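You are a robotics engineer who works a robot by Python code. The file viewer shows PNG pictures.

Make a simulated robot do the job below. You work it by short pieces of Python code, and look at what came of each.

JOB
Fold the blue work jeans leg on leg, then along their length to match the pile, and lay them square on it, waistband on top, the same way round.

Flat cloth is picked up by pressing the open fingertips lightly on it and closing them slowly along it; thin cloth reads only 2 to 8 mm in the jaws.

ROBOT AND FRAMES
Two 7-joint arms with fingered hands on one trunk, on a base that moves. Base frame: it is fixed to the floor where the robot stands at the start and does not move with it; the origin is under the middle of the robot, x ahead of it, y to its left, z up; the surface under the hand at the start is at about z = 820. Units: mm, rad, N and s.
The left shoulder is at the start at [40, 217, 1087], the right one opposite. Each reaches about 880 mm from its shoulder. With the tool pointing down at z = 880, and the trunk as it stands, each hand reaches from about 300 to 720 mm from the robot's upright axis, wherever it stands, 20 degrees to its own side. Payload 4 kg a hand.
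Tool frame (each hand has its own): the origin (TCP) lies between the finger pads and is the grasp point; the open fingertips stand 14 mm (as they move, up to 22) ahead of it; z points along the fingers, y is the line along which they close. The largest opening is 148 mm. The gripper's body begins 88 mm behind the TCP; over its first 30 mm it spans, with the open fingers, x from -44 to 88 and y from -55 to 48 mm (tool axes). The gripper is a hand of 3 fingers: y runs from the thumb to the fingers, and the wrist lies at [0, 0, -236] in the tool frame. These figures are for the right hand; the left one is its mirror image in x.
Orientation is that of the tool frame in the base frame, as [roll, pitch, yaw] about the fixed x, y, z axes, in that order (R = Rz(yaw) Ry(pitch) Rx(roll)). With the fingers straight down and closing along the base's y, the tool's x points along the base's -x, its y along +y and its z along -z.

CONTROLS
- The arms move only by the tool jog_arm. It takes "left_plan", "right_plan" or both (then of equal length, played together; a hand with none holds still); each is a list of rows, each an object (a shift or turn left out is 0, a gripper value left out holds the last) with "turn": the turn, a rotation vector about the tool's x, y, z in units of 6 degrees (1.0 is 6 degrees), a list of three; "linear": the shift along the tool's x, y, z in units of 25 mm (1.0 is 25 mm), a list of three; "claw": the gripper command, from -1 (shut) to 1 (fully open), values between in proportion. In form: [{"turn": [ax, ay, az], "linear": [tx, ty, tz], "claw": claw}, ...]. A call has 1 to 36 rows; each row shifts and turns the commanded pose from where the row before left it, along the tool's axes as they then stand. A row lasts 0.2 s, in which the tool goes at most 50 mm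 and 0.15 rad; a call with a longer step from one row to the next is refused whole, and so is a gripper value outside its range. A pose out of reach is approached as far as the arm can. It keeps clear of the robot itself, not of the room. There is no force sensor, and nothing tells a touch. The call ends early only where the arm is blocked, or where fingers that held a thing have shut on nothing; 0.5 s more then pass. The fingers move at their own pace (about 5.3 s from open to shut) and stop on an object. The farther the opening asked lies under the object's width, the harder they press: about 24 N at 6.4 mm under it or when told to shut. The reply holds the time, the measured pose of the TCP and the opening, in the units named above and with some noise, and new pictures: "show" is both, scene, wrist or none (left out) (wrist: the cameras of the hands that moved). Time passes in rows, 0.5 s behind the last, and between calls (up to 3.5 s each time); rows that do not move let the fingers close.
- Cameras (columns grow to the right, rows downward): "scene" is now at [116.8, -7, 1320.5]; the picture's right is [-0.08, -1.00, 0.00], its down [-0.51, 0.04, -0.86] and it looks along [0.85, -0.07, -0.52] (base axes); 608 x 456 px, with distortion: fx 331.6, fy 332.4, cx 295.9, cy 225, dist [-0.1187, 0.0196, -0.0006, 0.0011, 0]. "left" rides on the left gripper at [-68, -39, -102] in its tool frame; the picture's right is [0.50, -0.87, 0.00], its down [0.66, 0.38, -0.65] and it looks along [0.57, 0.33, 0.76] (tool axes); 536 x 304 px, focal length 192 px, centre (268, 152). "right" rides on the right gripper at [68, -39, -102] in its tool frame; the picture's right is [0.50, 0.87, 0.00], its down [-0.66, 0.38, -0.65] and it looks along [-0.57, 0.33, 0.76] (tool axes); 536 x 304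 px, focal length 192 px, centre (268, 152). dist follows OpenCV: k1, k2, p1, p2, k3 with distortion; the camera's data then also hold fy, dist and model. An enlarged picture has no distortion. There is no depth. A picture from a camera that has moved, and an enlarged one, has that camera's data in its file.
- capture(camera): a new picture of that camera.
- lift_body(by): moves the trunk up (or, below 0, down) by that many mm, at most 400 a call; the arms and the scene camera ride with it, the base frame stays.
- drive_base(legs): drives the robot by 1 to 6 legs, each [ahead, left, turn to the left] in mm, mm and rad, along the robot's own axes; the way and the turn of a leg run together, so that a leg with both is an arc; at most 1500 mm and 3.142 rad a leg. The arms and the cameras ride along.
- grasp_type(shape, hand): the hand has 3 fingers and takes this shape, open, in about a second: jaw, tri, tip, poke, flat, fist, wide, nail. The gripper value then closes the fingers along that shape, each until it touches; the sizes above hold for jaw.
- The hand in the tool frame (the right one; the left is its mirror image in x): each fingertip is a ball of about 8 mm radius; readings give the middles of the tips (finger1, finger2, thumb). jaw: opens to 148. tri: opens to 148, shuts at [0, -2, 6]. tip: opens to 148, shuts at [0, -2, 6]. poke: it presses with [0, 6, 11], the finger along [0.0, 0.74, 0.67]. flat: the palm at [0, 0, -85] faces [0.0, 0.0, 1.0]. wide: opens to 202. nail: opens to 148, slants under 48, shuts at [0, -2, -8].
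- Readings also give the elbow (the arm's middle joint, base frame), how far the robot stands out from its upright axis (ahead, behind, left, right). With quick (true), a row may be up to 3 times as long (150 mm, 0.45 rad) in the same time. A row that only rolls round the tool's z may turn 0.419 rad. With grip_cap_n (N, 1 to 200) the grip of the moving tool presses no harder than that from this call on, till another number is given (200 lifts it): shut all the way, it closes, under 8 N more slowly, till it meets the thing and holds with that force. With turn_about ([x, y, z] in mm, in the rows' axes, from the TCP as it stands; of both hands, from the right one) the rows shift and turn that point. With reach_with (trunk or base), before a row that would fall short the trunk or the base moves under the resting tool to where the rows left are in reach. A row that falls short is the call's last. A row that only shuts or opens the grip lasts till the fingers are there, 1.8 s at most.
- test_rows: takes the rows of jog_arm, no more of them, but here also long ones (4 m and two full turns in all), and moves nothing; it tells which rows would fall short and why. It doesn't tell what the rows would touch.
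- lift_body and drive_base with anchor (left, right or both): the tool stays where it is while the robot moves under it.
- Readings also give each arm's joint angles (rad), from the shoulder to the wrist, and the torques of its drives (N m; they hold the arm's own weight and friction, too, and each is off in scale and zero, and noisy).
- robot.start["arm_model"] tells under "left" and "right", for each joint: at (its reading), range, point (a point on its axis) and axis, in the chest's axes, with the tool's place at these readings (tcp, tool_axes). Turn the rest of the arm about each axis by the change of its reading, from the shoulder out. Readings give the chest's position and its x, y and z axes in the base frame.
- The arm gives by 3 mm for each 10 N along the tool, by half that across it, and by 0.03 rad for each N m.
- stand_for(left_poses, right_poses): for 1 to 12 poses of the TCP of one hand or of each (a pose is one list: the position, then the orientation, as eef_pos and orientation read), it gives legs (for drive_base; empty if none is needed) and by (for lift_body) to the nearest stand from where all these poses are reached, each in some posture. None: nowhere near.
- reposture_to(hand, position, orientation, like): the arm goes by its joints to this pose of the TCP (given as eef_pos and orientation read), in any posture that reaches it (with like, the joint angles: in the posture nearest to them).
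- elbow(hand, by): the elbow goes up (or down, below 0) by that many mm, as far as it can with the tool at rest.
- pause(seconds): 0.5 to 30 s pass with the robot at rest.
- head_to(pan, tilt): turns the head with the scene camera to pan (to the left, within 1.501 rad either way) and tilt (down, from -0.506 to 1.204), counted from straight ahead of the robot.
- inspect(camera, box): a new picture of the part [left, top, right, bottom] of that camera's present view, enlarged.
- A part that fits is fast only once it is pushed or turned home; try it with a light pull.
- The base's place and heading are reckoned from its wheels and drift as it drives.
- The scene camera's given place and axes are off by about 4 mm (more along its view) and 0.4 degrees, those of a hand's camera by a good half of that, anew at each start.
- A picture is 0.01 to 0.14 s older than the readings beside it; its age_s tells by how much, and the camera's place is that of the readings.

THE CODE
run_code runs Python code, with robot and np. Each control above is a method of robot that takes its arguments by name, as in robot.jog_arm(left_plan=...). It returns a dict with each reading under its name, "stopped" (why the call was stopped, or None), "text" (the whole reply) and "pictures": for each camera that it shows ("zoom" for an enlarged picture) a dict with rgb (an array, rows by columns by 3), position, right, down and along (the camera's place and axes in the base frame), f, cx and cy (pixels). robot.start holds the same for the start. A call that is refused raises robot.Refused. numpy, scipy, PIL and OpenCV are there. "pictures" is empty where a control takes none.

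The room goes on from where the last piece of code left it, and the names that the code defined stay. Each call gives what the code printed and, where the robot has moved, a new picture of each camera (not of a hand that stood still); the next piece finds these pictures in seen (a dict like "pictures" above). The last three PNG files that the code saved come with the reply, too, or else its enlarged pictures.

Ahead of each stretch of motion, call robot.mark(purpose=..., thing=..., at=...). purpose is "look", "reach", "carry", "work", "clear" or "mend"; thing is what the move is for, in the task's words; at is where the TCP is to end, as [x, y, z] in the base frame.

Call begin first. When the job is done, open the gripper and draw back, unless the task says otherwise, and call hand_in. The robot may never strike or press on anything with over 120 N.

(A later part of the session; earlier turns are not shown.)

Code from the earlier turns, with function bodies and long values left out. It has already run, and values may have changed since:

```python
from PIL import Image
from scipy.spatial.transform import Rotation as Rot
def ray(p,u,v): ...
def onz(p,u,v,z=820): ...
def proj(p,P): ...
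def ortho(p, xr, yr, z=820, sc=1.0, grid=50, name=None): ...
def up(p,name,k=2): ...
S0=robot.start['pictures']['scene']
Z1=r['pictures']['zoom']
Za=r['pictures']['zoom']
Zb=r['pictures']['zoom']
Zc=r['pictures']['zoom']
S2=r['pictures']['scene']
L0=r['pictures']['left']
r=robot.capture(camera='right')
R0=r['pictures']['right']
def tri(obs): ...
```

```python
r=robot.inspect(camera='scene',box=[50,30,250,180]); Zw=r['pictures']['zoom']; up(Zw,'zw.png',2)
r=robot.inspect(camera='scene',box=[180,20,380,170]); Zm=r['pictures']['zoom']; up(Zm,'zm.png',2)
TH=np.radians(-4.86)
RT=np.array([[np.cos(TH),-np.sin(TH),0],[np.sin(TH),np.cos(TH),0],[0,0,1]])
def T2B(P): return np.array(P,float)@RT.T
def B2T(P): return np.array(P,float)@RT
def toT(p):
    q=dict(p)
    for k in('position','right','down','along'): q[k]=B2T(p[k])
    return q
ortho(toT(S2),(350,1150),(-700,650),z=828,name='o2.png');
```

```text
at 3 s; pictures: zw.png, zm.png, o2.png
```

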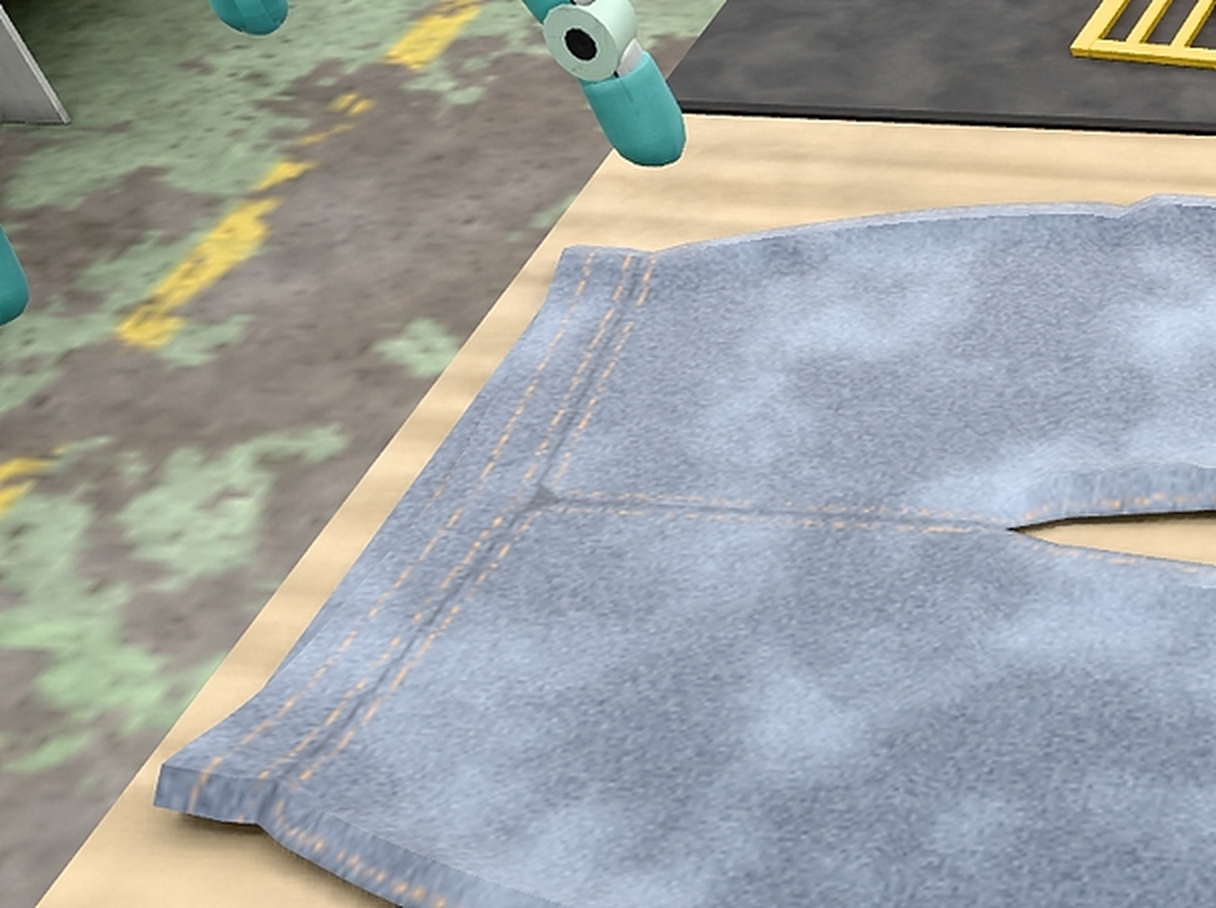

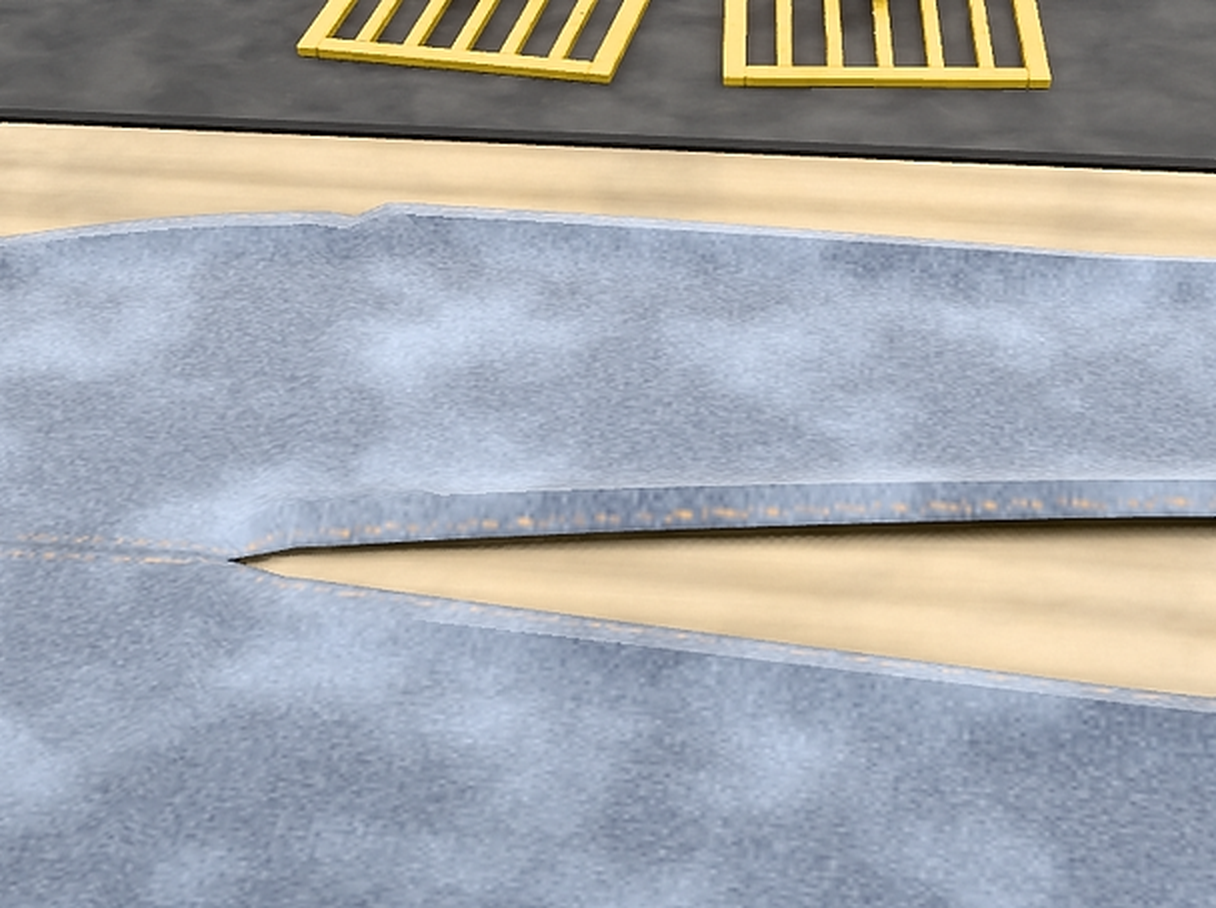

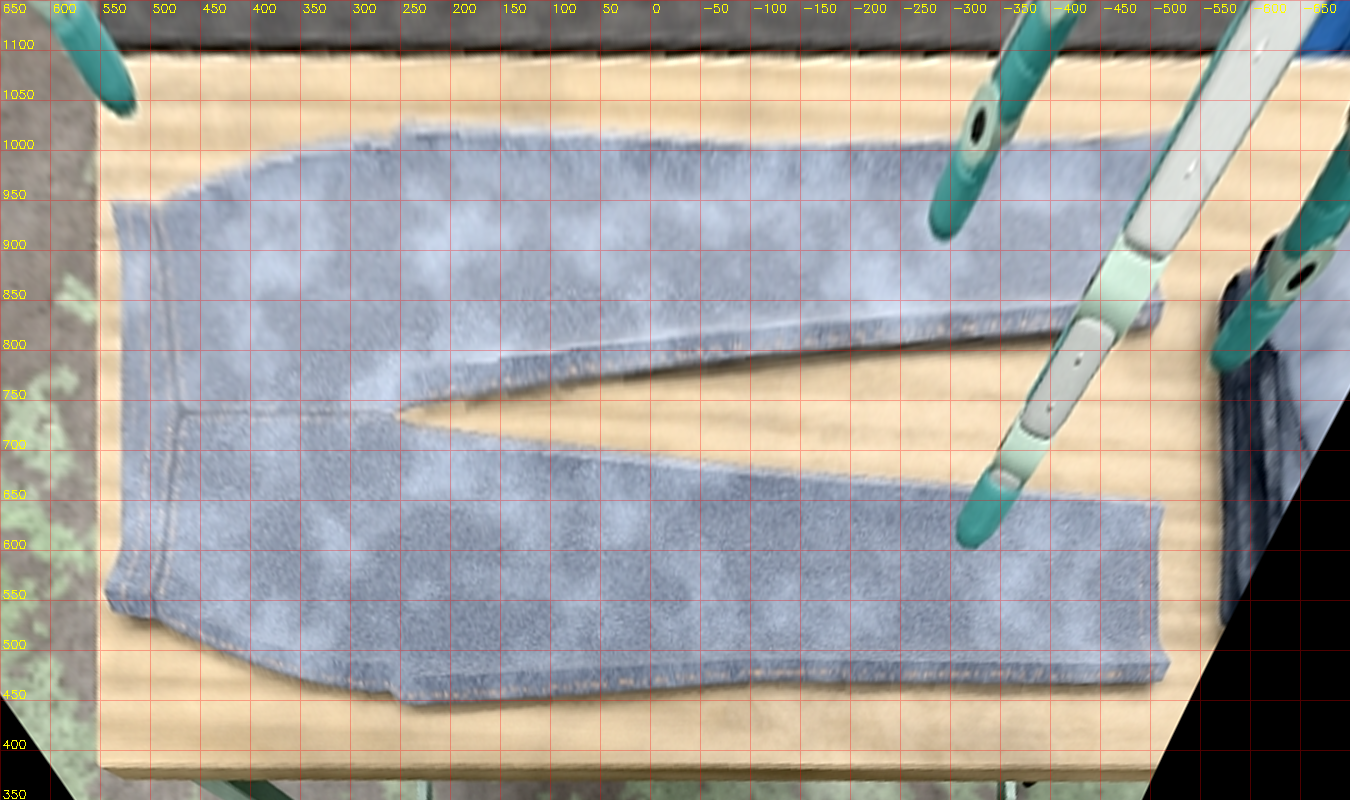

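```python
from scipy.optimize import least_squares
AM=robot.start['arm_model']
def fk(h,q,full=False):
    m=AM[h]; R=np.eye(3); t=np.zeros(3); pts=[]
    for i in range(7):
        a=np.array(m['axis'][i]);a/=np.linalg.norm(a); p=np.array(m['point'][i])
        pts.append(R@p+t)
        Ri=Rot.from_rotvec(a*(q[i]-m['at'][i])).as_matrix()
        t=t+R@(p-Ri@p); R=R@Ri
    P=R@np.array(m['tcp'])+t; M=R@np.array(m['tool_axes']).T
    return (P,M,pts) if full else (P,M)
def ik(h,P,M,q0,w=0.5):
    rg=np.array(AM[h]['range']); q0=np.clip(q0,rg[:,0]+1e-3,rg[:,1]-1e-3)
    def f(q):
        p,m=fk(h,q); return np.r_[p-P,300*Rot.from_matrix(m@M.T).as_rotvec(),w*(q-q0)]
    s=least_squares(f,q0,bounds=(rg[:,0],rg[:,1]))
    e=f(s.x); return s.x,np.linalg.norm(e[:3]),np.linalg.norm(e[3:6])/300
D=np.radians
R0DOWN=np.diag([-1.,1,-1])
def Rz(a): return Rot.from_euler('z',a,degrees=True).as_matrix()
def Ry(a): return Rot.from_euler('y',a,degrees=True).as_matrix()
def Rx(a): return Rot.from_euler('x',a,degrees=True).as_matrix()
def ori(az,tilt,yaw):
    # fingers lean toward azimuth az by tilt; yaw: spin about the tool axis (90 = thumb on the leading/top side)
    return Rz(az)@Ry(-tilt)@Rz(yaw)@R0DOWN
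st=robot.start
for h in('left','right'):
    P,M=fk(h,st[h+'_joint angles']); print(h,P+st['chest position'],st[h+'_eef_pos'])
np.set_printoptions(precision=2)
base=np.array([150,-15.]); 
for zc in (1086,1000):
  chest=np.array([base[0]+2,base[1],zc])
  for h,P,sg,yaws in(('left',[985,370,836],1,(-30,90)),('right',[992,-400,836],-1,(90,-150))):
    sh=chest+[35,217*sg,0]; az=np.degrees(np.arctan2(P[1]-sh[1],P[0]-sh[0]))
    for yaw in yaws:
        for tilt in (45,50,55):
            best=None
            q=np.array(st[h+'_joint angles'])
            P0,M0=fk(h,q); M1=ori(az,tilt,yaw); P1=np.array(P)-chest
            rv=Rot.from_matrix(M1@M0.T).as_rotvec()
            for s_ in np.linspace(0.1,1,10):
                q,e,er=ik(h,P0+(P1-P0)*s_,Rot.from_rotvec(rv*s_).as_matrix()@M0,q,w=3 if s_<1 else .3)
            print(zc,h,yaw,tilt,round(az),q,round(e,1),round(er,3))
```

```text
left [ 535.6  278.  1096.4] [540.2, 277.9, 1091.2]
right [ 393.3 -214.4 1087.8] [398.1, -214.4, 1083.3]
1086 left -30 45 12 [ 1.42  0.29 -1.44  0.19 -2.01  0.77 -2.12] 6.8 0.011
1086 left -30 50 12 [ 1.41  0.38 -1.56  0.39 -2.08  0.67 -1.85] 0.0 0.0
1086 left -30 55 12 [ 1.39  0.46 -1.63  0.59 -2.3   0.59 -1.51] 0.0 0.0
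1086 left 90 45 12 [ 1.4   0.28 -1.17  0.19 -2.27  0.8  -0.05] 6.7 0.011
1086 left 90 50 12 [ 1.36  0.37 -1.31  0.4  -2.29  0.73  0.19] 0.0 0.0
1086 left 90 55 12 [ 1.3   0.45 -1.28  0.6  -2.52  0.69  0.43] 0.0 0.0
1086 right 90 45 -12 [ 1.41  0.28 -1.36  0.19 -2.09  0.77 -0.03] 12.5 0.019
1086 right 90 50 -12 [ 1.39  0.28 -1.34  0.19 -2.1   0.66  0.03] 3.1 0.004
1086 right 90 55 -12 [ 1.37  0.4  -1.5   0.47 -2.26  0.59  0.42] 0.0 0.0
1086 right -150 45 -12 [ 1.27  0.32  0.63  0.03 -2.86  0.52  3.  ] 40.3 0.384
1086 right -150 50 -12 [ 1.26  0.29  0.72  0.03 -2.86  0.4   3.  ] 35.2 0.322
1086 right -150 55 -12 [ 1.25  0.26  0.8   0.03 -2.86  0.29  3.  ] 30.6 0.257
1000 left -30 45 12 [ 1.56  0.29 -1.52  0.19 -1.97  0.93 -2.19] 2.2 0.004
1000 left -30 50 12 [ 1.56  0.45 -1.62  0.56 -2.12  0.84 -1.82] 0.0 0.0
1000 left -30 55 12 [ 1.54  0.52 -1.65  0.73 -2.29  0.77 -1.58] 0.0 0.0
1000 left 90 45 12 [ 1.55  0.29 -1.32  0.19 -2.17  0.95 -0.11] 2.1 0.004
1000 left 90 50 12 [ 1.5   0.45 -1.37  0.56 -2.33  0.92  0.21] 0.0 0.0
1000 left 90 55 12 [ 1.44  0.52 -1.33  0.73 -2.5   0.87  0.39] 0.0 0.0
1000 right 90 45 -12 [ 1.55  0.29 -1.36  0.19 -2.13  0.93 -0.1 ] 7.5 0.014
1000 right 90 50 -12 [ 1.52  0.38 -1.44  0.41 -2.18  0.86  0.13] 0.0 0.0
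1000 right 90 55 -12 [ 1.51  0.48 -1.53  0.64 -2.3   0.78  0.41] 0.0 0.0
1000 right -150 45 -12 [ 1.42  0.37  0.43  0.03 -2.86  0.75  3.  ] 48.1 0.445
1000 right -150 50 -12 [ 1.39  0.34  0.55  0.03 -2.86  0.61  3.  ] 45.8 0.391
1000 right -150 55 -12 [ 1.37  0.31  0.66  0.03 -2.86  0.47  3.  ] 44.9 0.331
at 3 s; pictures: none, as the robot has not moved
```

```python
ST={}
def upd(r):
    for k,v in r.items():
        if k not in('pictures','text'): ST[k]=v
    return r
def pose(h):
    return B2T(ST[h+'_eef_pos']), RT.T@Rot.from_euler('xyz',ST[h+'_orientation']).as_matrix()
def basepose():
    x,y,a=ST['robot x, y, heading']; return B2T([x,y,0])[:2],np.degrees(a-TH)
def rep():
    print('t',ST['time'],'stopped',ST['stopped'],'base',basepose(),'chest z',ST['chest position'][2])
    for h in('left','right'):
        P,M=pose(h); print(h,P,'z',M[:,2],'y',M[:,1],'w',ST[h+'_width'],'\n   q',np.array(ST[h+'_joint angles']),'tau',np.array(ST[h+'_joint torques']),'elb',B2T(ST[h+'_elbow']),'\n   tips',np.array(ST[h+'_fingertips']).ravel())
def mark(p,thing,at): robot.mark(purpose=p,thing=thing,at=[float(v) for v in T2B(at)])
def leg_to(X,Y,hd):
    x,y,a=ST['robot x, y, heading']; t=T2B([X,Y,0]); d=t[:2]-[x,y]
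    da=np.radians(hd)+TH-a
    c,s=np.cos(a),np.sin(a); return [float(c*d[0]+s*d[1]),float(-s*d[0]+c*d[1]),float(da)]
upd(robot.start)
lg=leg_to(146,-22,0); print(lg)
mark('reach','far leg of the jeans',[975,370,836])
r=upd(robot.drive_base(legs=[lg])); rep()
```

```text
[140.94403477201848, -32.74928848028528, -0.08382300164692442]
t 5.4 stopped None base (array([146.39, -30.21]), np.float64(-0.06743703812507873)) chest z 1086.4
left [ 685.88  250.11 1091.2 ] z [-0.  0. -1.] y [0. 1. 0.] w 148.0 
   q [ 2.2   0.63 -1.91  1.27 -1.89  2.2  -1.75] tau [17.09 -3.13  5.87 -2.28  0.16  0.03 -0.36] elb [ 443.32  380.93 1262.  ] 
   tips [-71.4  39.9   5.7  71.2  40.3   6.1  -0.2 -81.1   5.7]
right [ 542.59 -242.4  1083.4 ] z [-0.  0. -1.] y [0. 1. 0.] w 148.0 
   q [ 2.    0.78 -1.35  1.92 -2.05  2.49  1.86] tau [12.86 -3.69  4.93 -1.87 -0.14  0.01 -0.11] elb [ 437.13 -478.69 1211.  ] 
   tips [ 71.1  41.4   6.2 -71.2  41.    5.8   0.5 -82.    5.8]
at 5 s; pictures: scene, right, left
```

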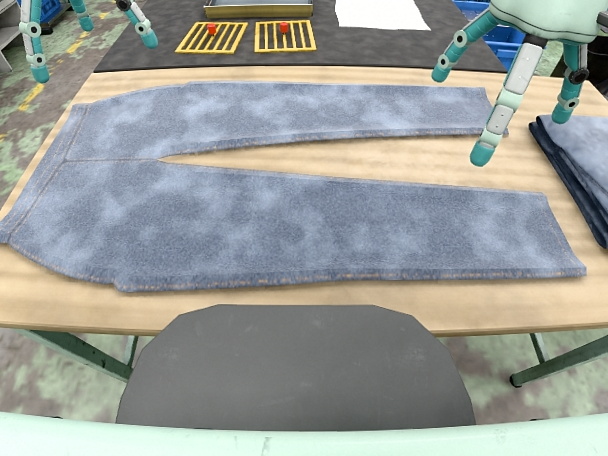

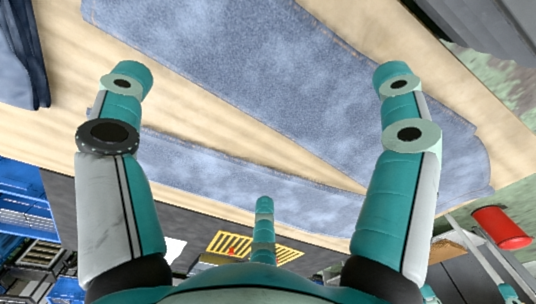

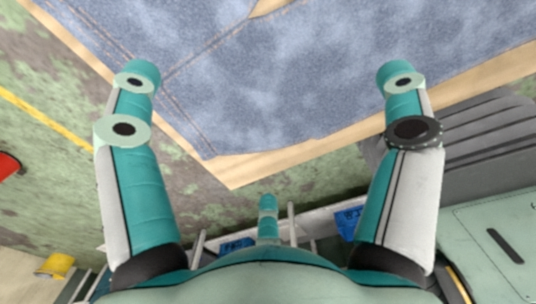

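```python
S3=seen['scene']; L1=seen['left']; R1=seen['right']
ortho(toT(S3),(350,1150),(-700,650),z=828,name='o3.png')
def zoom(cam,box,name=None,k=2):
    z=robot.inspect(camera=cam,box=[int(b) for b in box])['pictures']['zoom']
    if name: up(z,name,k)
    return z
Zl=zoom('left',[150,20,350,200],'zl.png')
Zr=zoom('right',[380,0,536,120],'zr.png')
```

```text
at 5 s; pictures: o3.png, zl.png, zr.png
```

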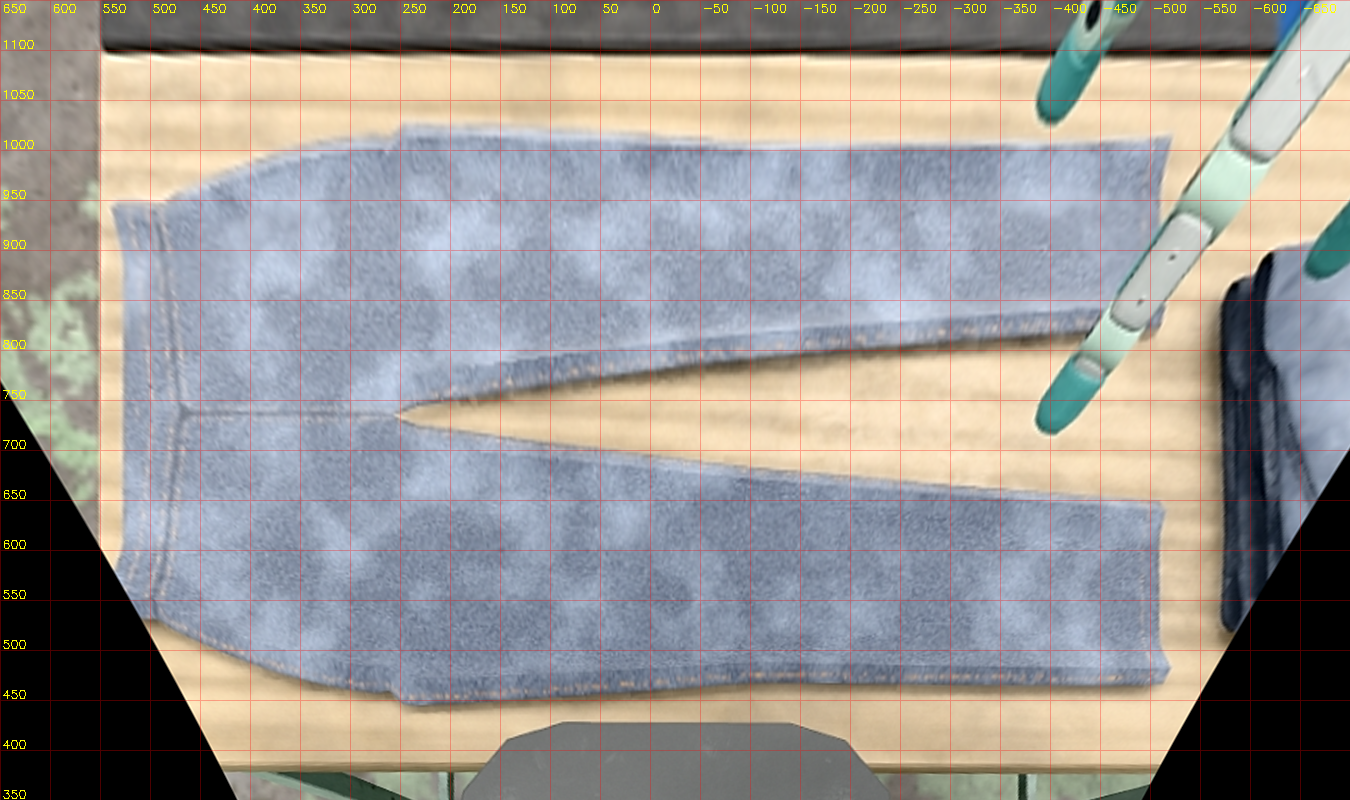

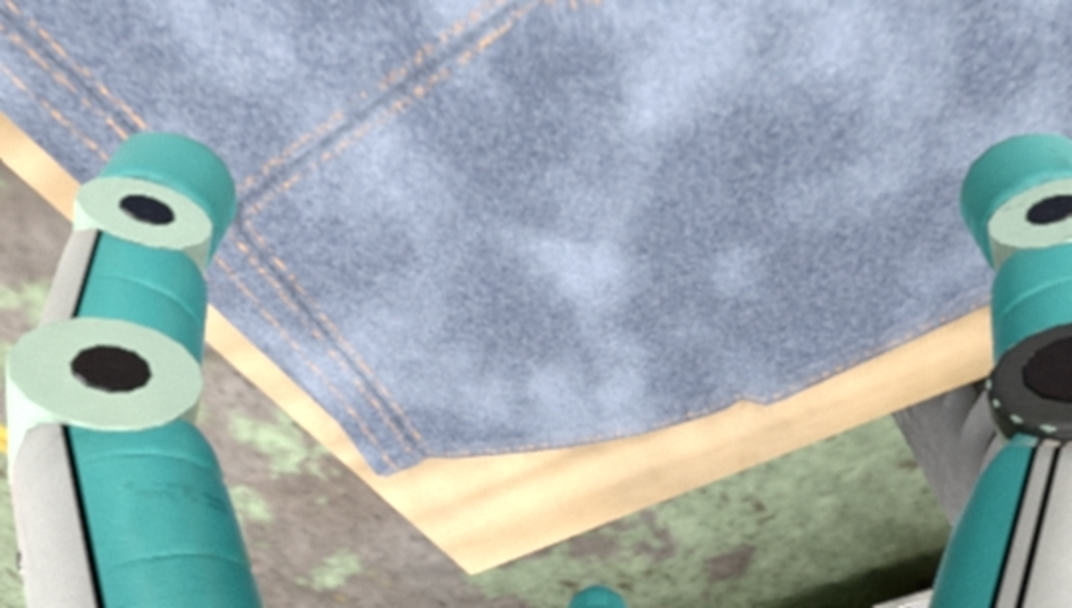

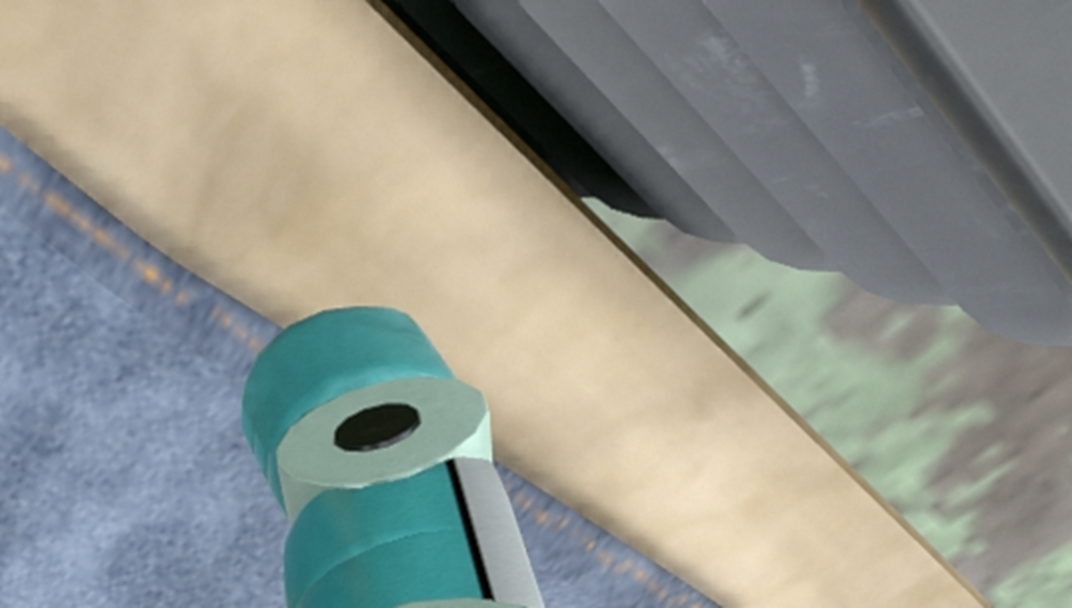

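```python
def triT(obs):
    P,e=tri(obs); return B2T(P),e
print('corner',triT([(S2,41/2,447/2),(L0,410/2,281/2),(R0,936/2,383/2),(Zl,472/2,574/2)]))
print('corner L only',triT([(L0,410/2,281/2),(Zl,472/2,574/2)]))
print('waist seam T',triT([(Zw,543/2,497/2),(Zl,238/2,213/2)]))
print('waist corner seam',triT([(Zw,155/2,805/2),(Zl,384/2,476/2)]))
print('edge in Zr',[B2T(onz(Zr,u/2,v/2,819)) for u,v in[(368,0),(580,212),(980,606)]])
for u,v in [(740,243),(840,271),(958,305),(1070,345)]:
    d=B2T(ray(Zr,u/2,v/2)); o=B2T(Zr['position']); t=(55-o[1])/d[1]; print('col sil at Y=55',o+t*d)
P,e=tri([(S2,430/2,611/2),(S3,430/2,611/2)])
print(B2T(onz(S3,215,305.5,960)),B2T(onz(S3,215,305.5,1000)))
```

```text
corner (array([389.54, 555.79, 815.11]), [5.2, 3.0, 0.9, 3.1])
corner L only (array([388.31, 556.01, 810.18]), [0.4, 0.4])
waist seam T (array([733.47, 459.44, 829.9 ]), [3.4, 3.4])
waist corner seam (array([535.33, 529.67, 828.96]), [3.6, 3.6])
edge in Zr [array([ 391.28, -106.95,  819.  ]), array([391.74,   2.82, 819.  ]), array([391.69, 304.92, 819.  ])]
col sil at Y=55 [371.2   55.   823.37]
col sil at Y=55 [370.61  55.   860.81]
col sil at Y=55 [370.24  55.   897.56]
col sil at Y=55 [371.46  55.   928.4 ]
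[373.36  57.07 960.  ] [ 357.5    46.74 1000.  ]
at 5 s; pictures: none, as the robot has not moved
```

```python
from scipy.interpolate import CubicSpline, PchipInterpolator
from scipy.spatial.transform import Slerp, RotationSpline
CMD={}
def sync(h):
    P,M=pose(h); CMD[h]=[P,M,CMD.get(h,[0,0,148.])[2]]
def claw(w): return float(np.clip(w/74.-1,-1,1))
def ease(n,a=0.25):
    t=(np.arange(n)+0.5)/n; v=np.minimum(1,np.minimum(t,1-t)/a) if a>0 else np.ones(n)
    s=np.cumsum(v); return s/s[-1]
def path(h,wps,n,ts=None,a=0.25,w=None):
    """wps: list of (P,M); returns n poses (P,M,w) along a smooth curve from the commanded pose"""
    P0,M0,w0=CMD[h]
    Ps=np.array([P0]+[np.array(x[0],float) for x in wps]); Ms=[M0]
    for x in wps: Ms.append(Ms[-1] if x[1] is None else x[1])
    if ts is None:
        d=[max(np.linalg.norm(Ps[i+1]-Ps[i]),200*Rot.from_matrix(Ms[i].T@Ms[i+1]).magnitude(),1e-3) for i in range(len(wps))]
        ts=np.r_[0,np.cumsum(d)]/np.sum(d)
    s=np.clip(ease(n,a),0,1); ts=np.array(ts,float); ts[-1]=1
    PP=PchipInterpolator(ts,Ps)(s); MM=Slerp(ts,Rot.from_matrix(np.array(Ms)))(s).as_matrix()
    ww=[w0]*n if w is None else ([w]*n if np.isscalar(w) else w)
    return [(PP[i],MM[i],ww[i]) for i in range(n)]
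def rows(h,poses):
    P,M,w=CMD[h]; out=[]
    for p,m,ww in poses:
        out.append({'linear':[float(v) for v in M.T@(p-P)/25],'turn':[float(v) for v in Rot.from_matrix(M.T@m).as_rotvec()/np.radians(6)],'claw':claw(ww)})
        P,M=p,m
    return out
def stats(rw): return round(max(np.linalg.norm(r['linear']) for r in rw)*25,1),round(max(np.linalg.norm(r['turn']) for r in rw)*np.radians(6),3)
def test(left=None,right=None):
    kw={h+'_plan':rows(h,p) for h,p in(('left',left),('right',right)) if p}
    print({k:stats(v) for k,v in kw.items()}); r=robot.test_rows(**kw); print(r['text']); return r
LOG=[]
def go(left=None,right=None,quiet=False,**k):
    kw={h+'_plan':rows(h,p) for h,p in(('left',left),('right',right)) if p}
    r=upd(robot.jog_arm(**kw,**k)); LOG.append(r)
    for h,p in(('left',left),('right',right)):
        if p:
            CMD[h]=[np.array(p[-1][0]),p[-1][1],p[-1][2]]
            P,M=pose(h)
            print(h,'err',P-CMD[h][0],'rot',np.degrees(Rot.from_matrix(M@CMD[h][1].T).as_rotvec()),'w',ST[h+'_width'])
    if r['stopped']: print('STOPPED',r['stopped'])
    extra=[l for l in r['text'].split('\n') if not any(l.startswith(x) for x in('time','left_','right_','trunk','robot x','stands','chest','head'))]
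    if extra: print(extra)
    if not quiet: rep()
    return r
mark('reach','outer seam of the far leg',[975,360,836])
r=upd(robot.lift_body(by=-85)); rep()
sync('left');sync('right')
ML=ori(12,49,90); MR=ori(-5,50,90)
GL=np.array([980,358,836.]); GR=np.array([989,-415,836.])
pl=path('left',[(GL+[-12,0,55],ML)],20,w=68); pr=path('right',[(GR+[-12,0,55],MR)],20,w=68)
test(pl,pr)
test(path('left',[(GL,ML)],20,w=68),path('right',[(GR,MR)],20,w=68))
```

```text
t 7.0 stopped None base (array([146.39, -30.21]), np.float64(-0.06743703812507873)) chest z 1001.0
left [ 685.36  250.26 1008.  ] z [-0.  0. -1.] y [0. 1. 0.] w 148.0 
   q [ 2.2   0.63 -1.91  1.27 -1.89  2.21 -1.75] tau [16.56 -2.77  5.45 -1.71  0.16 -0.07 -0.27] elb [ 443.32  380.93 1178.  ] 
   tips [-71.4  39.9   5.7  71.2  40.3   6.1  -0.2 -81.1   5.7]
right [ 542.62 -242.8   999.3 ] z [-0.  0. -1.] y [0. 1. 0.] w 148.0 
   q [ 2.01  0.78 -1.36  1.92 -2.06  2.5   1.86] tau [12.58 -3.32  5.25 -1.3  -0.15 -0.02 -0.01] elb [ 437.13 -478.69 1127.  ] 
   tips [ 71.1  41.4   6.2 -71.2  41.    5.8   0.5 -82.    5.8]
{'left_plan': (np.float64(21.6), np.float64(0.128)), 'right_plan': (np.float64(32.0), np.float64(0.112))}
every row is in reach
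left fingertips at the last pose, as now bent (base frame): [[963.0, 342.0, 856.0], [981.0, 201.0, 856.0], [1052.0, 282.0, 949.0]]
right fingertips at the last pose, as now bent (base frame): [[904.0, -562.0, 857.0], [928.0, -422.0, 857.0], [994.0, -506.0, 951.0]]
{'left_plan': (np.float64(23.9), np.float64(0.128)), 'right_plan': (np.float64(33.7), np.float64(0.112))}
every row is in reach
left fingertips at the last pose, as now bent (base frame): [[975.0, 341.0, 801.0], [993.0, 200.0, 801.0], [1064.0, 281.0, 894.0]]
right fingertips at the last pose, as now bent (base frame): [[916.0, -564.0, 802.0], [940.0, -424.0, 802.0], [1006.0, -507.0, 896.0]]
at 7 s; pictures: scene, right, left
```

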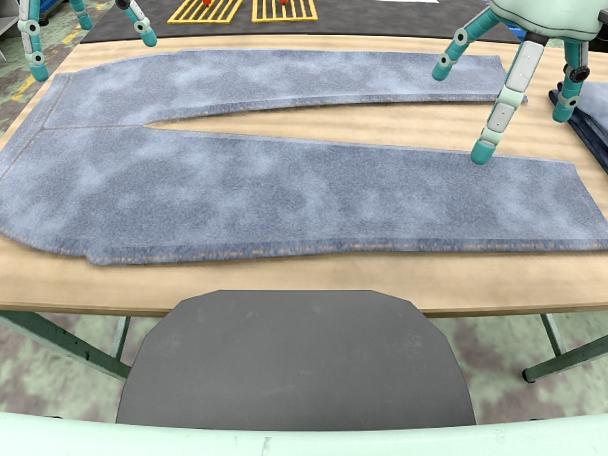

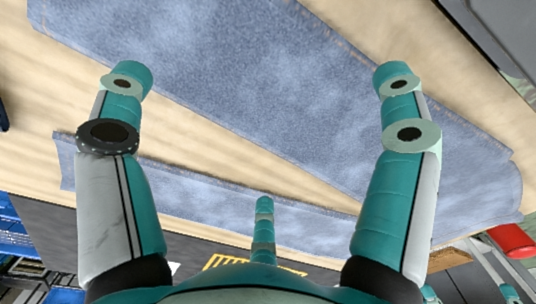

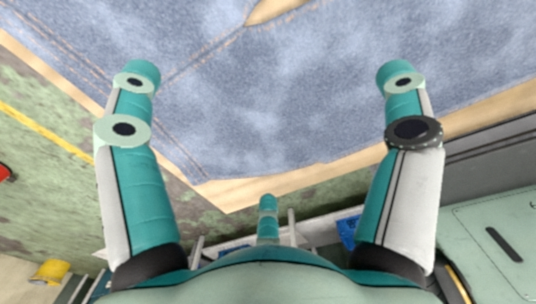

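```python
for tl,tr in((47,48),(45,46),(43,44)):
    print(tl,tr)
    test(path('left',[(GL+[0,0,-4],ori(12,tl,90))],20,w=68),path('right',[(GR+[0,0,-4],ori(-7,tr,90))],20,w=68))
```

```text
47 48
{'left_plan': (np.float64(24.0), np.float64(0.128)), 'right_plan': (np.float64(33.8), np.float64(0.109))}
every row is in reach
left fingertips at the last pose, as now bent (base frame): [[974.0, 340.0, 798.0], [992.0, 200.0, 798.0], [1066.0, 280.0, 888.0]]
right fingertips at the last pose, as now bent (base frame): [[912.0, -562.0, 798.0], [941.0, -423.0, 798.0], [1007.0, -509.0, 890.0]]
45 46
{'left_plan': (np.float64(24.0), np.float64(0.127)), 'right_plan': (np.float64(33.8), np.float64(0.108))}
right hand would fall short: row 19, 20 (row 19: the arm is stretched; short by 5.0 mm and 0.017 rad; no clear posture reaches the last pose from here; it does with the base 100.0 mm ahead and 0.0 to the left; with reach_with the robot looks for a place from which the rows are in reach)
left fingertips at the last pose, as now bent (base frame): [[973.0, 341.0, 799.0], [991.0, 200.0, 799.0], [1068.0, 281.0, 886.0]]
right fingertips at the last pose, as now bent (base frame): [[911.0, -562.0, 800.0], [941.0, -423.0, 800.0], [1009.0, -510.0, 888.0]]
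43 44
{'left_plan': (np.float64(24.0), np.float64(0.126)), 'right_plan': (np.float64(33.8), np.float64(0.107))}
left hand would fall short: row 19 (row 19: the arm is stretched; short by 6.0 mm and 0.035 rad; no clear posture reaches the last pose from here; it does with the base 100.0 mm ahead and 0.0 to the left; it does with the tool turned by [0.07, -0.524, 0.0] rad about the base axes; with reach_with the robot looks for a place from which the rows are in reach)
right hand would fall short: row 19 (row 19: the arm is stretched; short by 10.0 mm and 0.035 rad; no clear posture reaches the last pose from here; it does with the base 100.0 mm ahead and 0.0 to the left; with reach_with the robot looks for a place from which the rows are in reach)
left fingertips at the last pose, as now bent (base frame): [[972.0, 341.0, 799.0], [989.0, 200.0, 799.0], [1070.0, 281.0, 883.0]]
right fingertips at the last pose, as now bent (base frame): [[910.0, -562.0, 800.0], [939.0, -423.0, 800.0], [1011.0, -510.0, 886.0]]
at 7 s; pictures: scene
```

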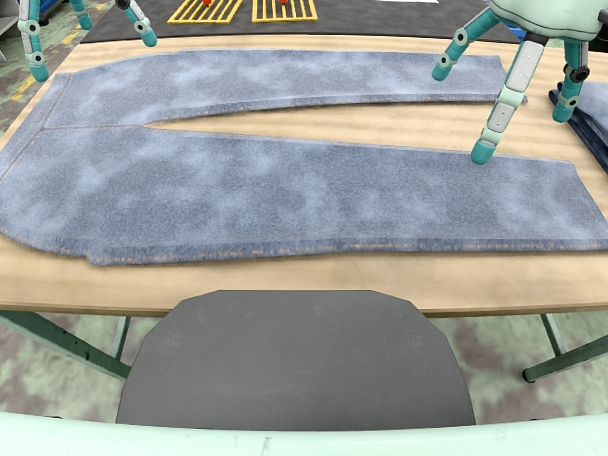

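```python
ML=ori(12,47,90); MR=ori(-7,48.5,90)
pl=path('left',[(GL+[-4,0,45],ML)],20,w=68); pr=path('right',[(GR+[-4,0,45],MR)],20,w=68)
mark('reach','outer seam of the far leg',GL)
r=go(pl,pr)
r=upd(robot.head_to(pan=0.0,tilt=0.7))
```

```text
left err [ 2.9  -0.08 -1.5 ] rot [-0.22 -0.06 -0.05] w 68.9
right err [ 2.99 -0.89 -0.9 ] rot [ 0.17 -0.03 -0.13] w 68.0
["left joints allow a turn about the tool's z of: [3.142, -2.967]", "right joints allow a turn about the tool's z of: [3.142, -2.967]"]
t 11.8 stopped None base (array([146.39, -30.21]), np.float64(-0.06743703812507873)) chest z 1001.1
left [978.9  357.92 879.5 ] z [ 0.72  0.15 -0.68] y [-0.67 -0.14 -0.73] w 68.9 
   q [ 1.6   0.46 -1.42  0.57 -2.27  1.06  0.13] tau [22.84  0.67  4.15  0.99 -0.04 -0.59 -0.36] elb [ 525.47  323.68 1017.  ] 
   tips [-36.4  21.    4.7  36.5  21.3   4.5   0.2 -42.3   6. ]
right [ 987.99 -415.89  880.1 ] z [ 0.74 -0.09 -0.66] y [-0.66  0.08 -0.75] w 68.0 
   q [ 1.61  0.42 -1.43  0.44 -2.09  0.96 -0.07] tau [20.67 -0.84  2.57  1.79 -0.29 -0.54 -0.02] elb [ 529.04 -367.5  1018.  ] 
   tips [ 35.7  21.2   5.4 -36.   20.3   6.   -1.3 -42.7   6.3]
at 13 s; pictures: scene, right, left
```

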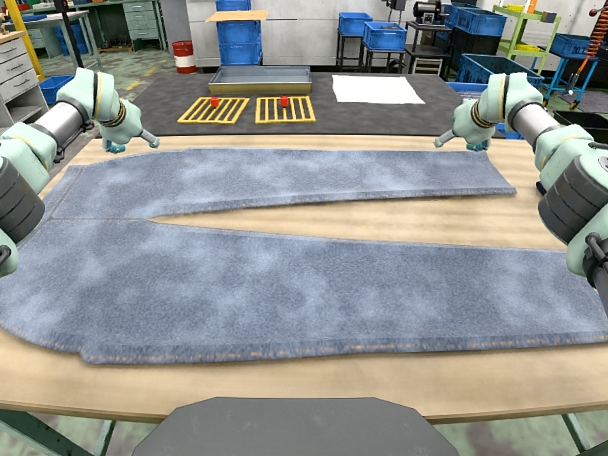

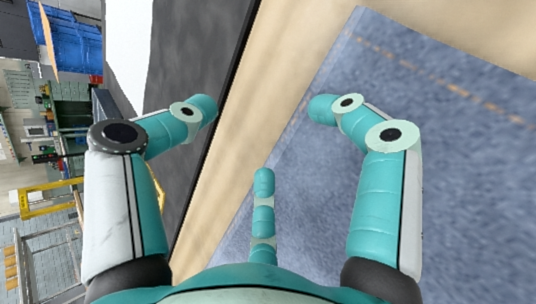

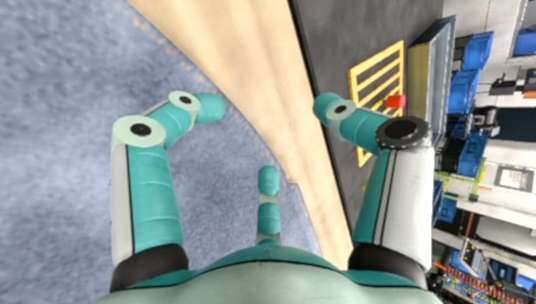

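```python
L2=seen['left'];R2=seen['right'];S4=seen['scene']
def tool_ray(h,p,u,v):
    P=np.array(ST[h+'_eef_pos']);M=Rot.from_euler('xyz',ST[h+'_orientation']).as_matrix()
    return M.T@(np.array(p['position'])-P), M.T@ray(p,u,v)
e=np.array([0.866,0.5,0]); n=np.array([0.5,-0.866,0])
def fing(p,u,v,off):
    o,d=tool_ray('right',p,u,v); t=(off-o@n)/(d@n); X=o+t*d; return round(X@e,1),round(X[2],1),'px/mm',round(192/(t*(d@np.array([-0.57,0.33,0.76]))),2)
print('j2',fing(R2,393,135,11),'j3',fing(R2,346,102,10),'tip',fing(R2,321,108,0))
Zr=zoom('right',[290,60,450,190],'zr.png')
Zs=zoom('scene',[60,90,200,195],'zsl.png')
Zs2=zoom('scene',[410,90,550,195],'zsr.png')
```

```text
j2 (np.float64(58.2), np.float64(-46.0), 'px/mm', np.float64(2.79)) j3 (np.float64(51.7), np.float64(-11.9), 'px/mm', np.float64(1.97)) tip (np.float64(39.5), np.float64(9.6), 'px/mm', np.float64(1.55))
at 13 s; pictures: zr.png, zsl.png, zsr.png
```

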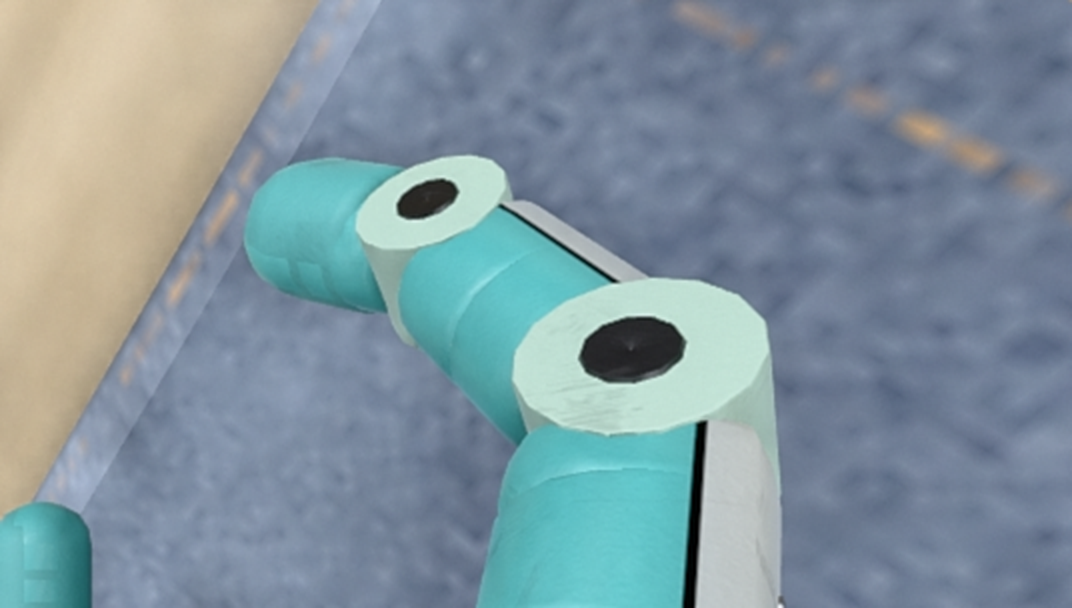

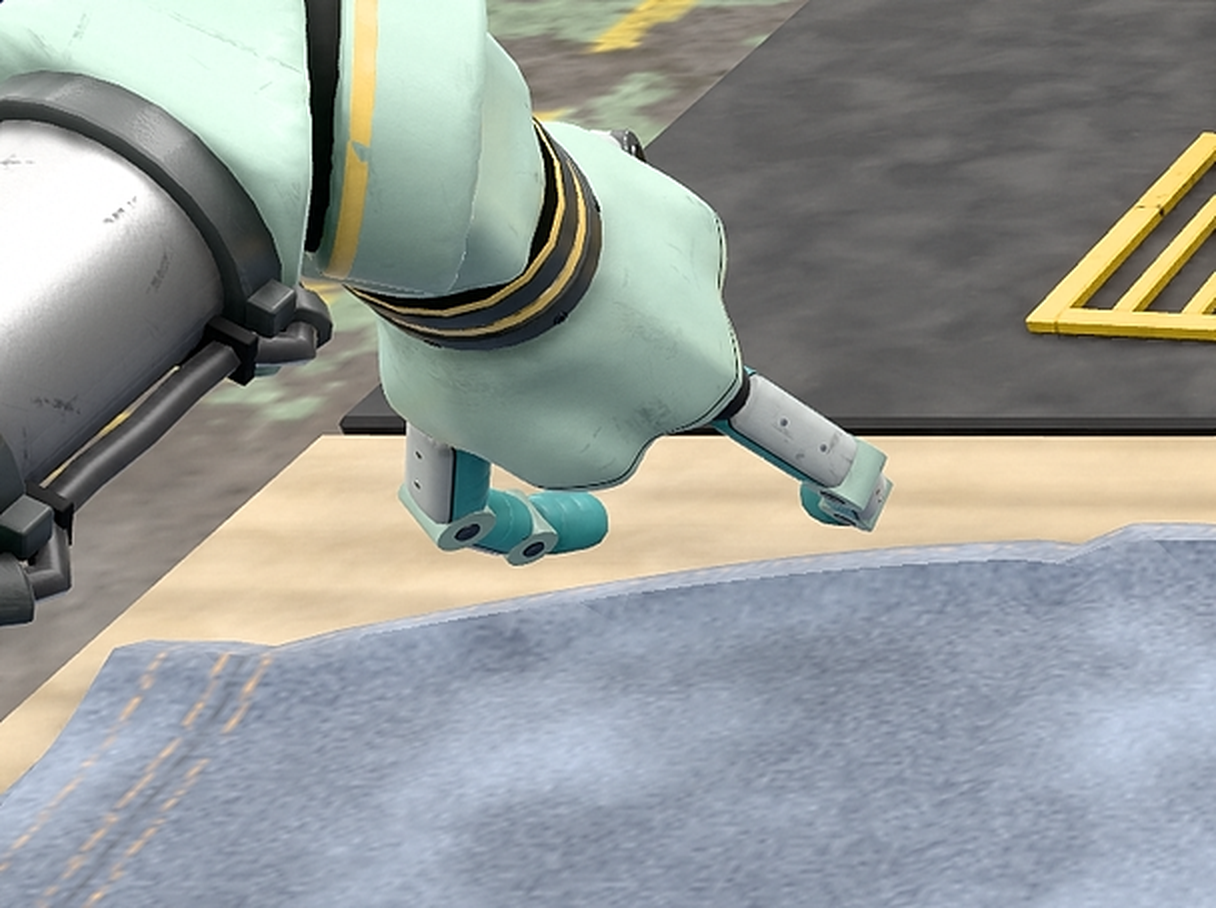

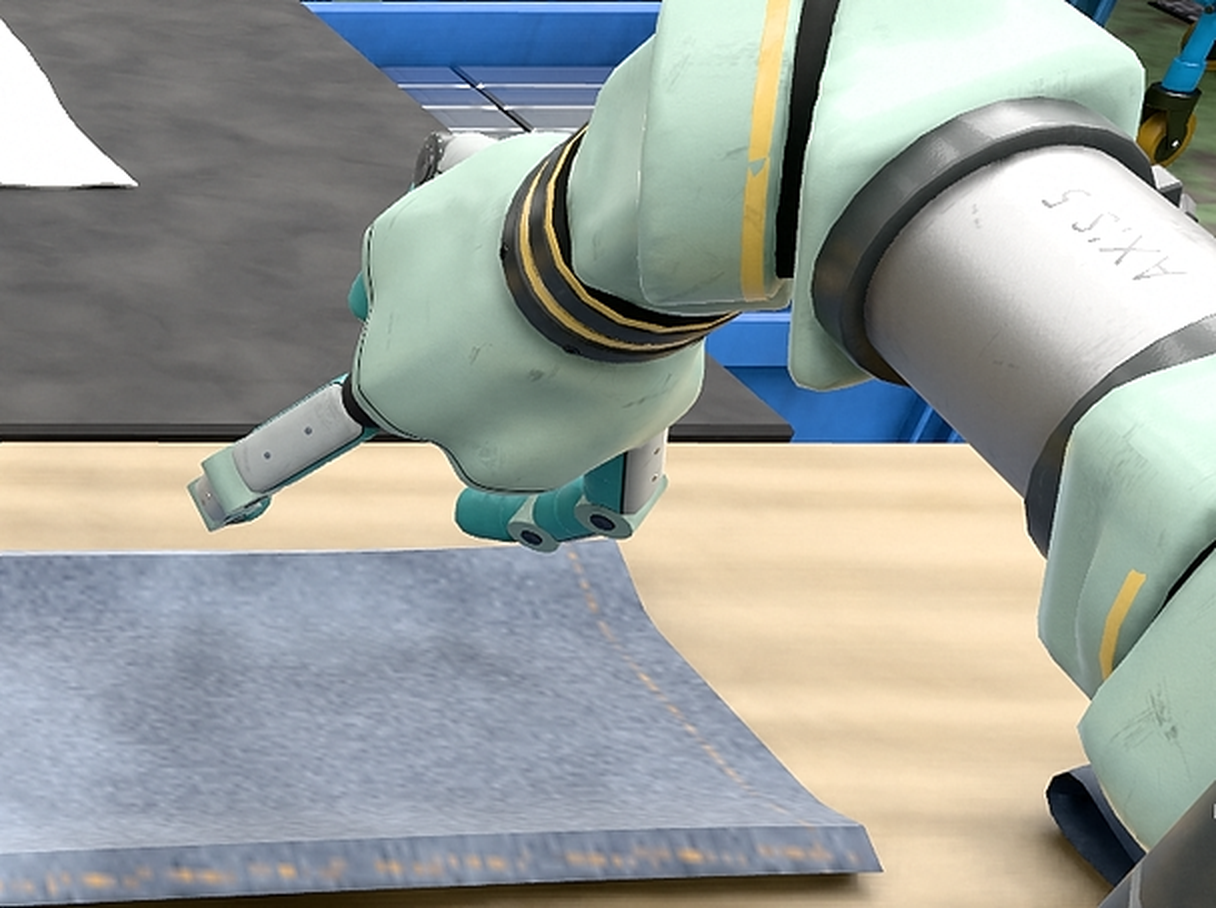

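```python
def tipsT(h):
    P,M=pose(h); return P+np.array(ST[h+'_fingertips'])@M.T
for z in (822,829):
    print(z,'R edge',[B2T(onz(R2,u,v,z))[:2] for u,v in[(357,6),(320,62),(290,110),(240,194),(208,265)]])
    print(z,'L edge',[B2T(onz(L2,u,v,z))[:2] for u,v in[(130,2),(180,47),(224,93),(262,142),(288,182)]])
print(triT([(R2,357,6),(S3,484,87),(Zs2,618/2,541/2)]))
print(tipsT('left'),tipsT('right'))
a=ortho(toT(L2),(860,1120),(220,560),z=829,sc=2,grid=20); b=ortho(toT(R2),(860,1120),(-580,-240),z=829,sc=2,grid=20)
Image.fromarray(np.hstack([a,b])).save('o.png')
```

```text
822 R edge [array([1012.44, -509.73]), array([1015.81, -468.73]), array([1018.15, -421.58]), array([1021.45, -290.93]), array([1008.08, -104.79])]
822 L edge [array([965.99, 460.3 ]), array([980.09, 430.2 ]), array([994.81, 388.54]), array([1008.53,  328.23]), array([1018.22,  261.65])]
829 R edge [array([1008.67, -508.3 ]), array([1011.9 , -469.15]), array([1014.13, -424.13]), array([1017.28, -299.4 ]), array([1004.51, -121.69])]
829 L edge [array([963.86, 458.25]), array([977.32, 429.51]), array([991.38, 389.72]), array([1004.48,  332.13]), array([1013.74,  268.55])]
(array([1000.65, -511.19,  836.35]), [5.9, 1.8, 4.1])
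[[ 960.83  391.21  860.89]
 [ 975.58  319.82  861.1 ]
 [1011.52  364.72  906.45]] [[ 973.55 -450.13  860.54]
 [ 983.48 -379.11  861.03]
 [1020.8  -418.89  907.91]]
at 13 s; pictures: o.png
```

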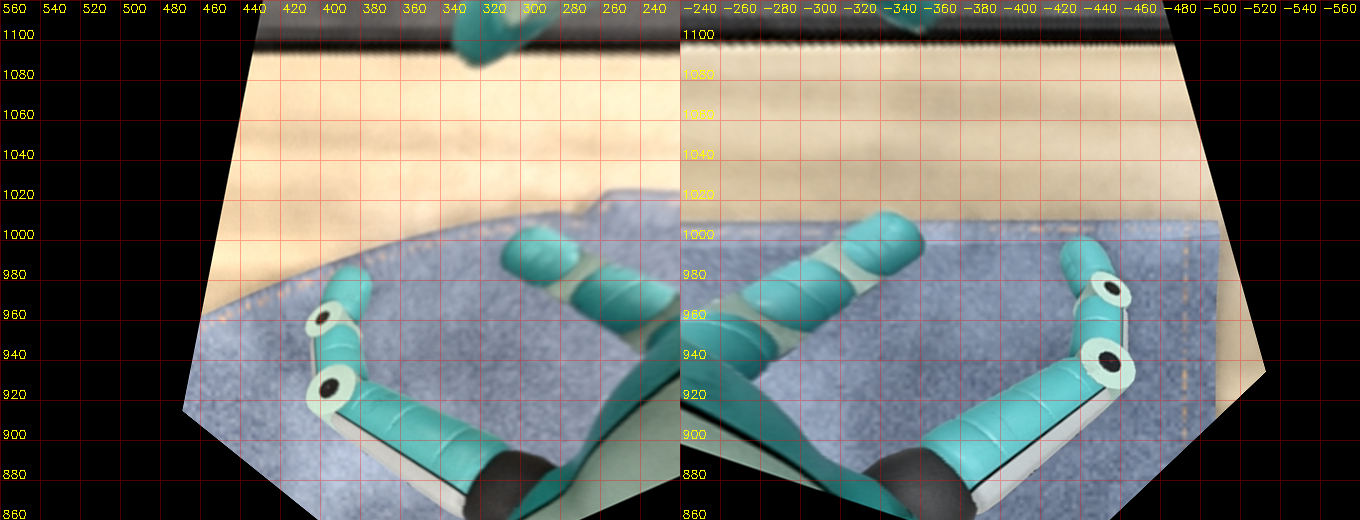

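```python
def shift(h,d,n,w=None,M=None,a=0.25):
    return path(h,[(CMD[h][0]+np.array(d,float),M)],n,w=w,a=a)
def brief():
    for h in('left','right'):
        print('  ',h,'tips z',tipsT(h)[:,2],'tau',np.array(ST[h+'_joint torques']),'tips',np.array(ST[h+'_fingertips']).ravel(),'chest',ST['chest position'][2])
brief()
go(shift('left',[1,0,-25],4),shift('right',[1,0,-25],4),quiet=True); brief()
go(shift('left',[0,0,-4],1),shift('right',[0,0,-4],1),quiet=True); brief()
```

```text
left tips z [860.89 861.1  906.45] tau [22.14  1.43  3.93  1.28 -0.09 -0.6  -0.34] tips [-36.4  21.    4.7  36.5  21.3   4.5   0.2 -42.3   6. ] chest 1001.1
   right tips z [860.54 861.03 907.91] tau [20.95 -0.28  2.79  1.55 -0.2  -0.51 -0.08] tips [ 35.7  21.2   5.4 -36.   20.3   6.   -1.3 -42.7   6.3] chest 1001.1
left err [ 2.53 -0.43 -1.2 ] rot [-0.22 -0.06 -0.05] w 68.9
right err [ 4.13 -1.31 -1.  ] rot [ 0.17 -0.03 -0.13] w 68.0
["left joints allow a turn about the tool's z of: [3.142, -2.967]", "right joints allow a turn about the tool's z of: [3.142, -2.967]"]
   left tips z [836.09 836.3  881.65] tau [22.21  0.88  4.29  1.54 -0.1  -0.57 -0.35] tips [-36.4  21.    4.7  36.5  21.3   4.5   0.2 -42.3   6. ] chest 1001.1
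   right tips z [835.44 835.93 882.81] tau [20.71 -0.93  2.67  1.39 -0.15 -0.51 -0.11] tips [ 35.7  21.2   5.4 -36.   20.3   6.   -1.3 -42.7   6.3] chest 1001.1
left err [ 2.92 -0.29 -1.3 ] rot [-0.22 -0.06 -0.05] w 68.9
right err [ 3.92 -1.23 -0.3 ] rot [ 0.17 -0.03 -0.13] w 68.0
["left joints allow a turn about the tool's z of: [3.142, -2.967]", "right joints allow a turn about the tool's z of: [3.142, -2.967]"]
   left tips z [831.99 832.2  877.55] tau [21.79  1.35  4.04  1.55 -0.06 -0.54 -0.3 ] tips [-36.4  21.    4.7  36.5  21.3   4.5   0.2 -42.3   6. ] chest 1001.1
   right tips z [832.14 832.63 879.51] tau [20.46 -0.92  2.69  1.34 -0.1  -0.49 -0.11] tips [ 35.7  21.2   5.4 -36.   20.3   6.   -1.3 -42.7   6.3] chest 1001.1
at 15 s; pictures: scene, right, left
```

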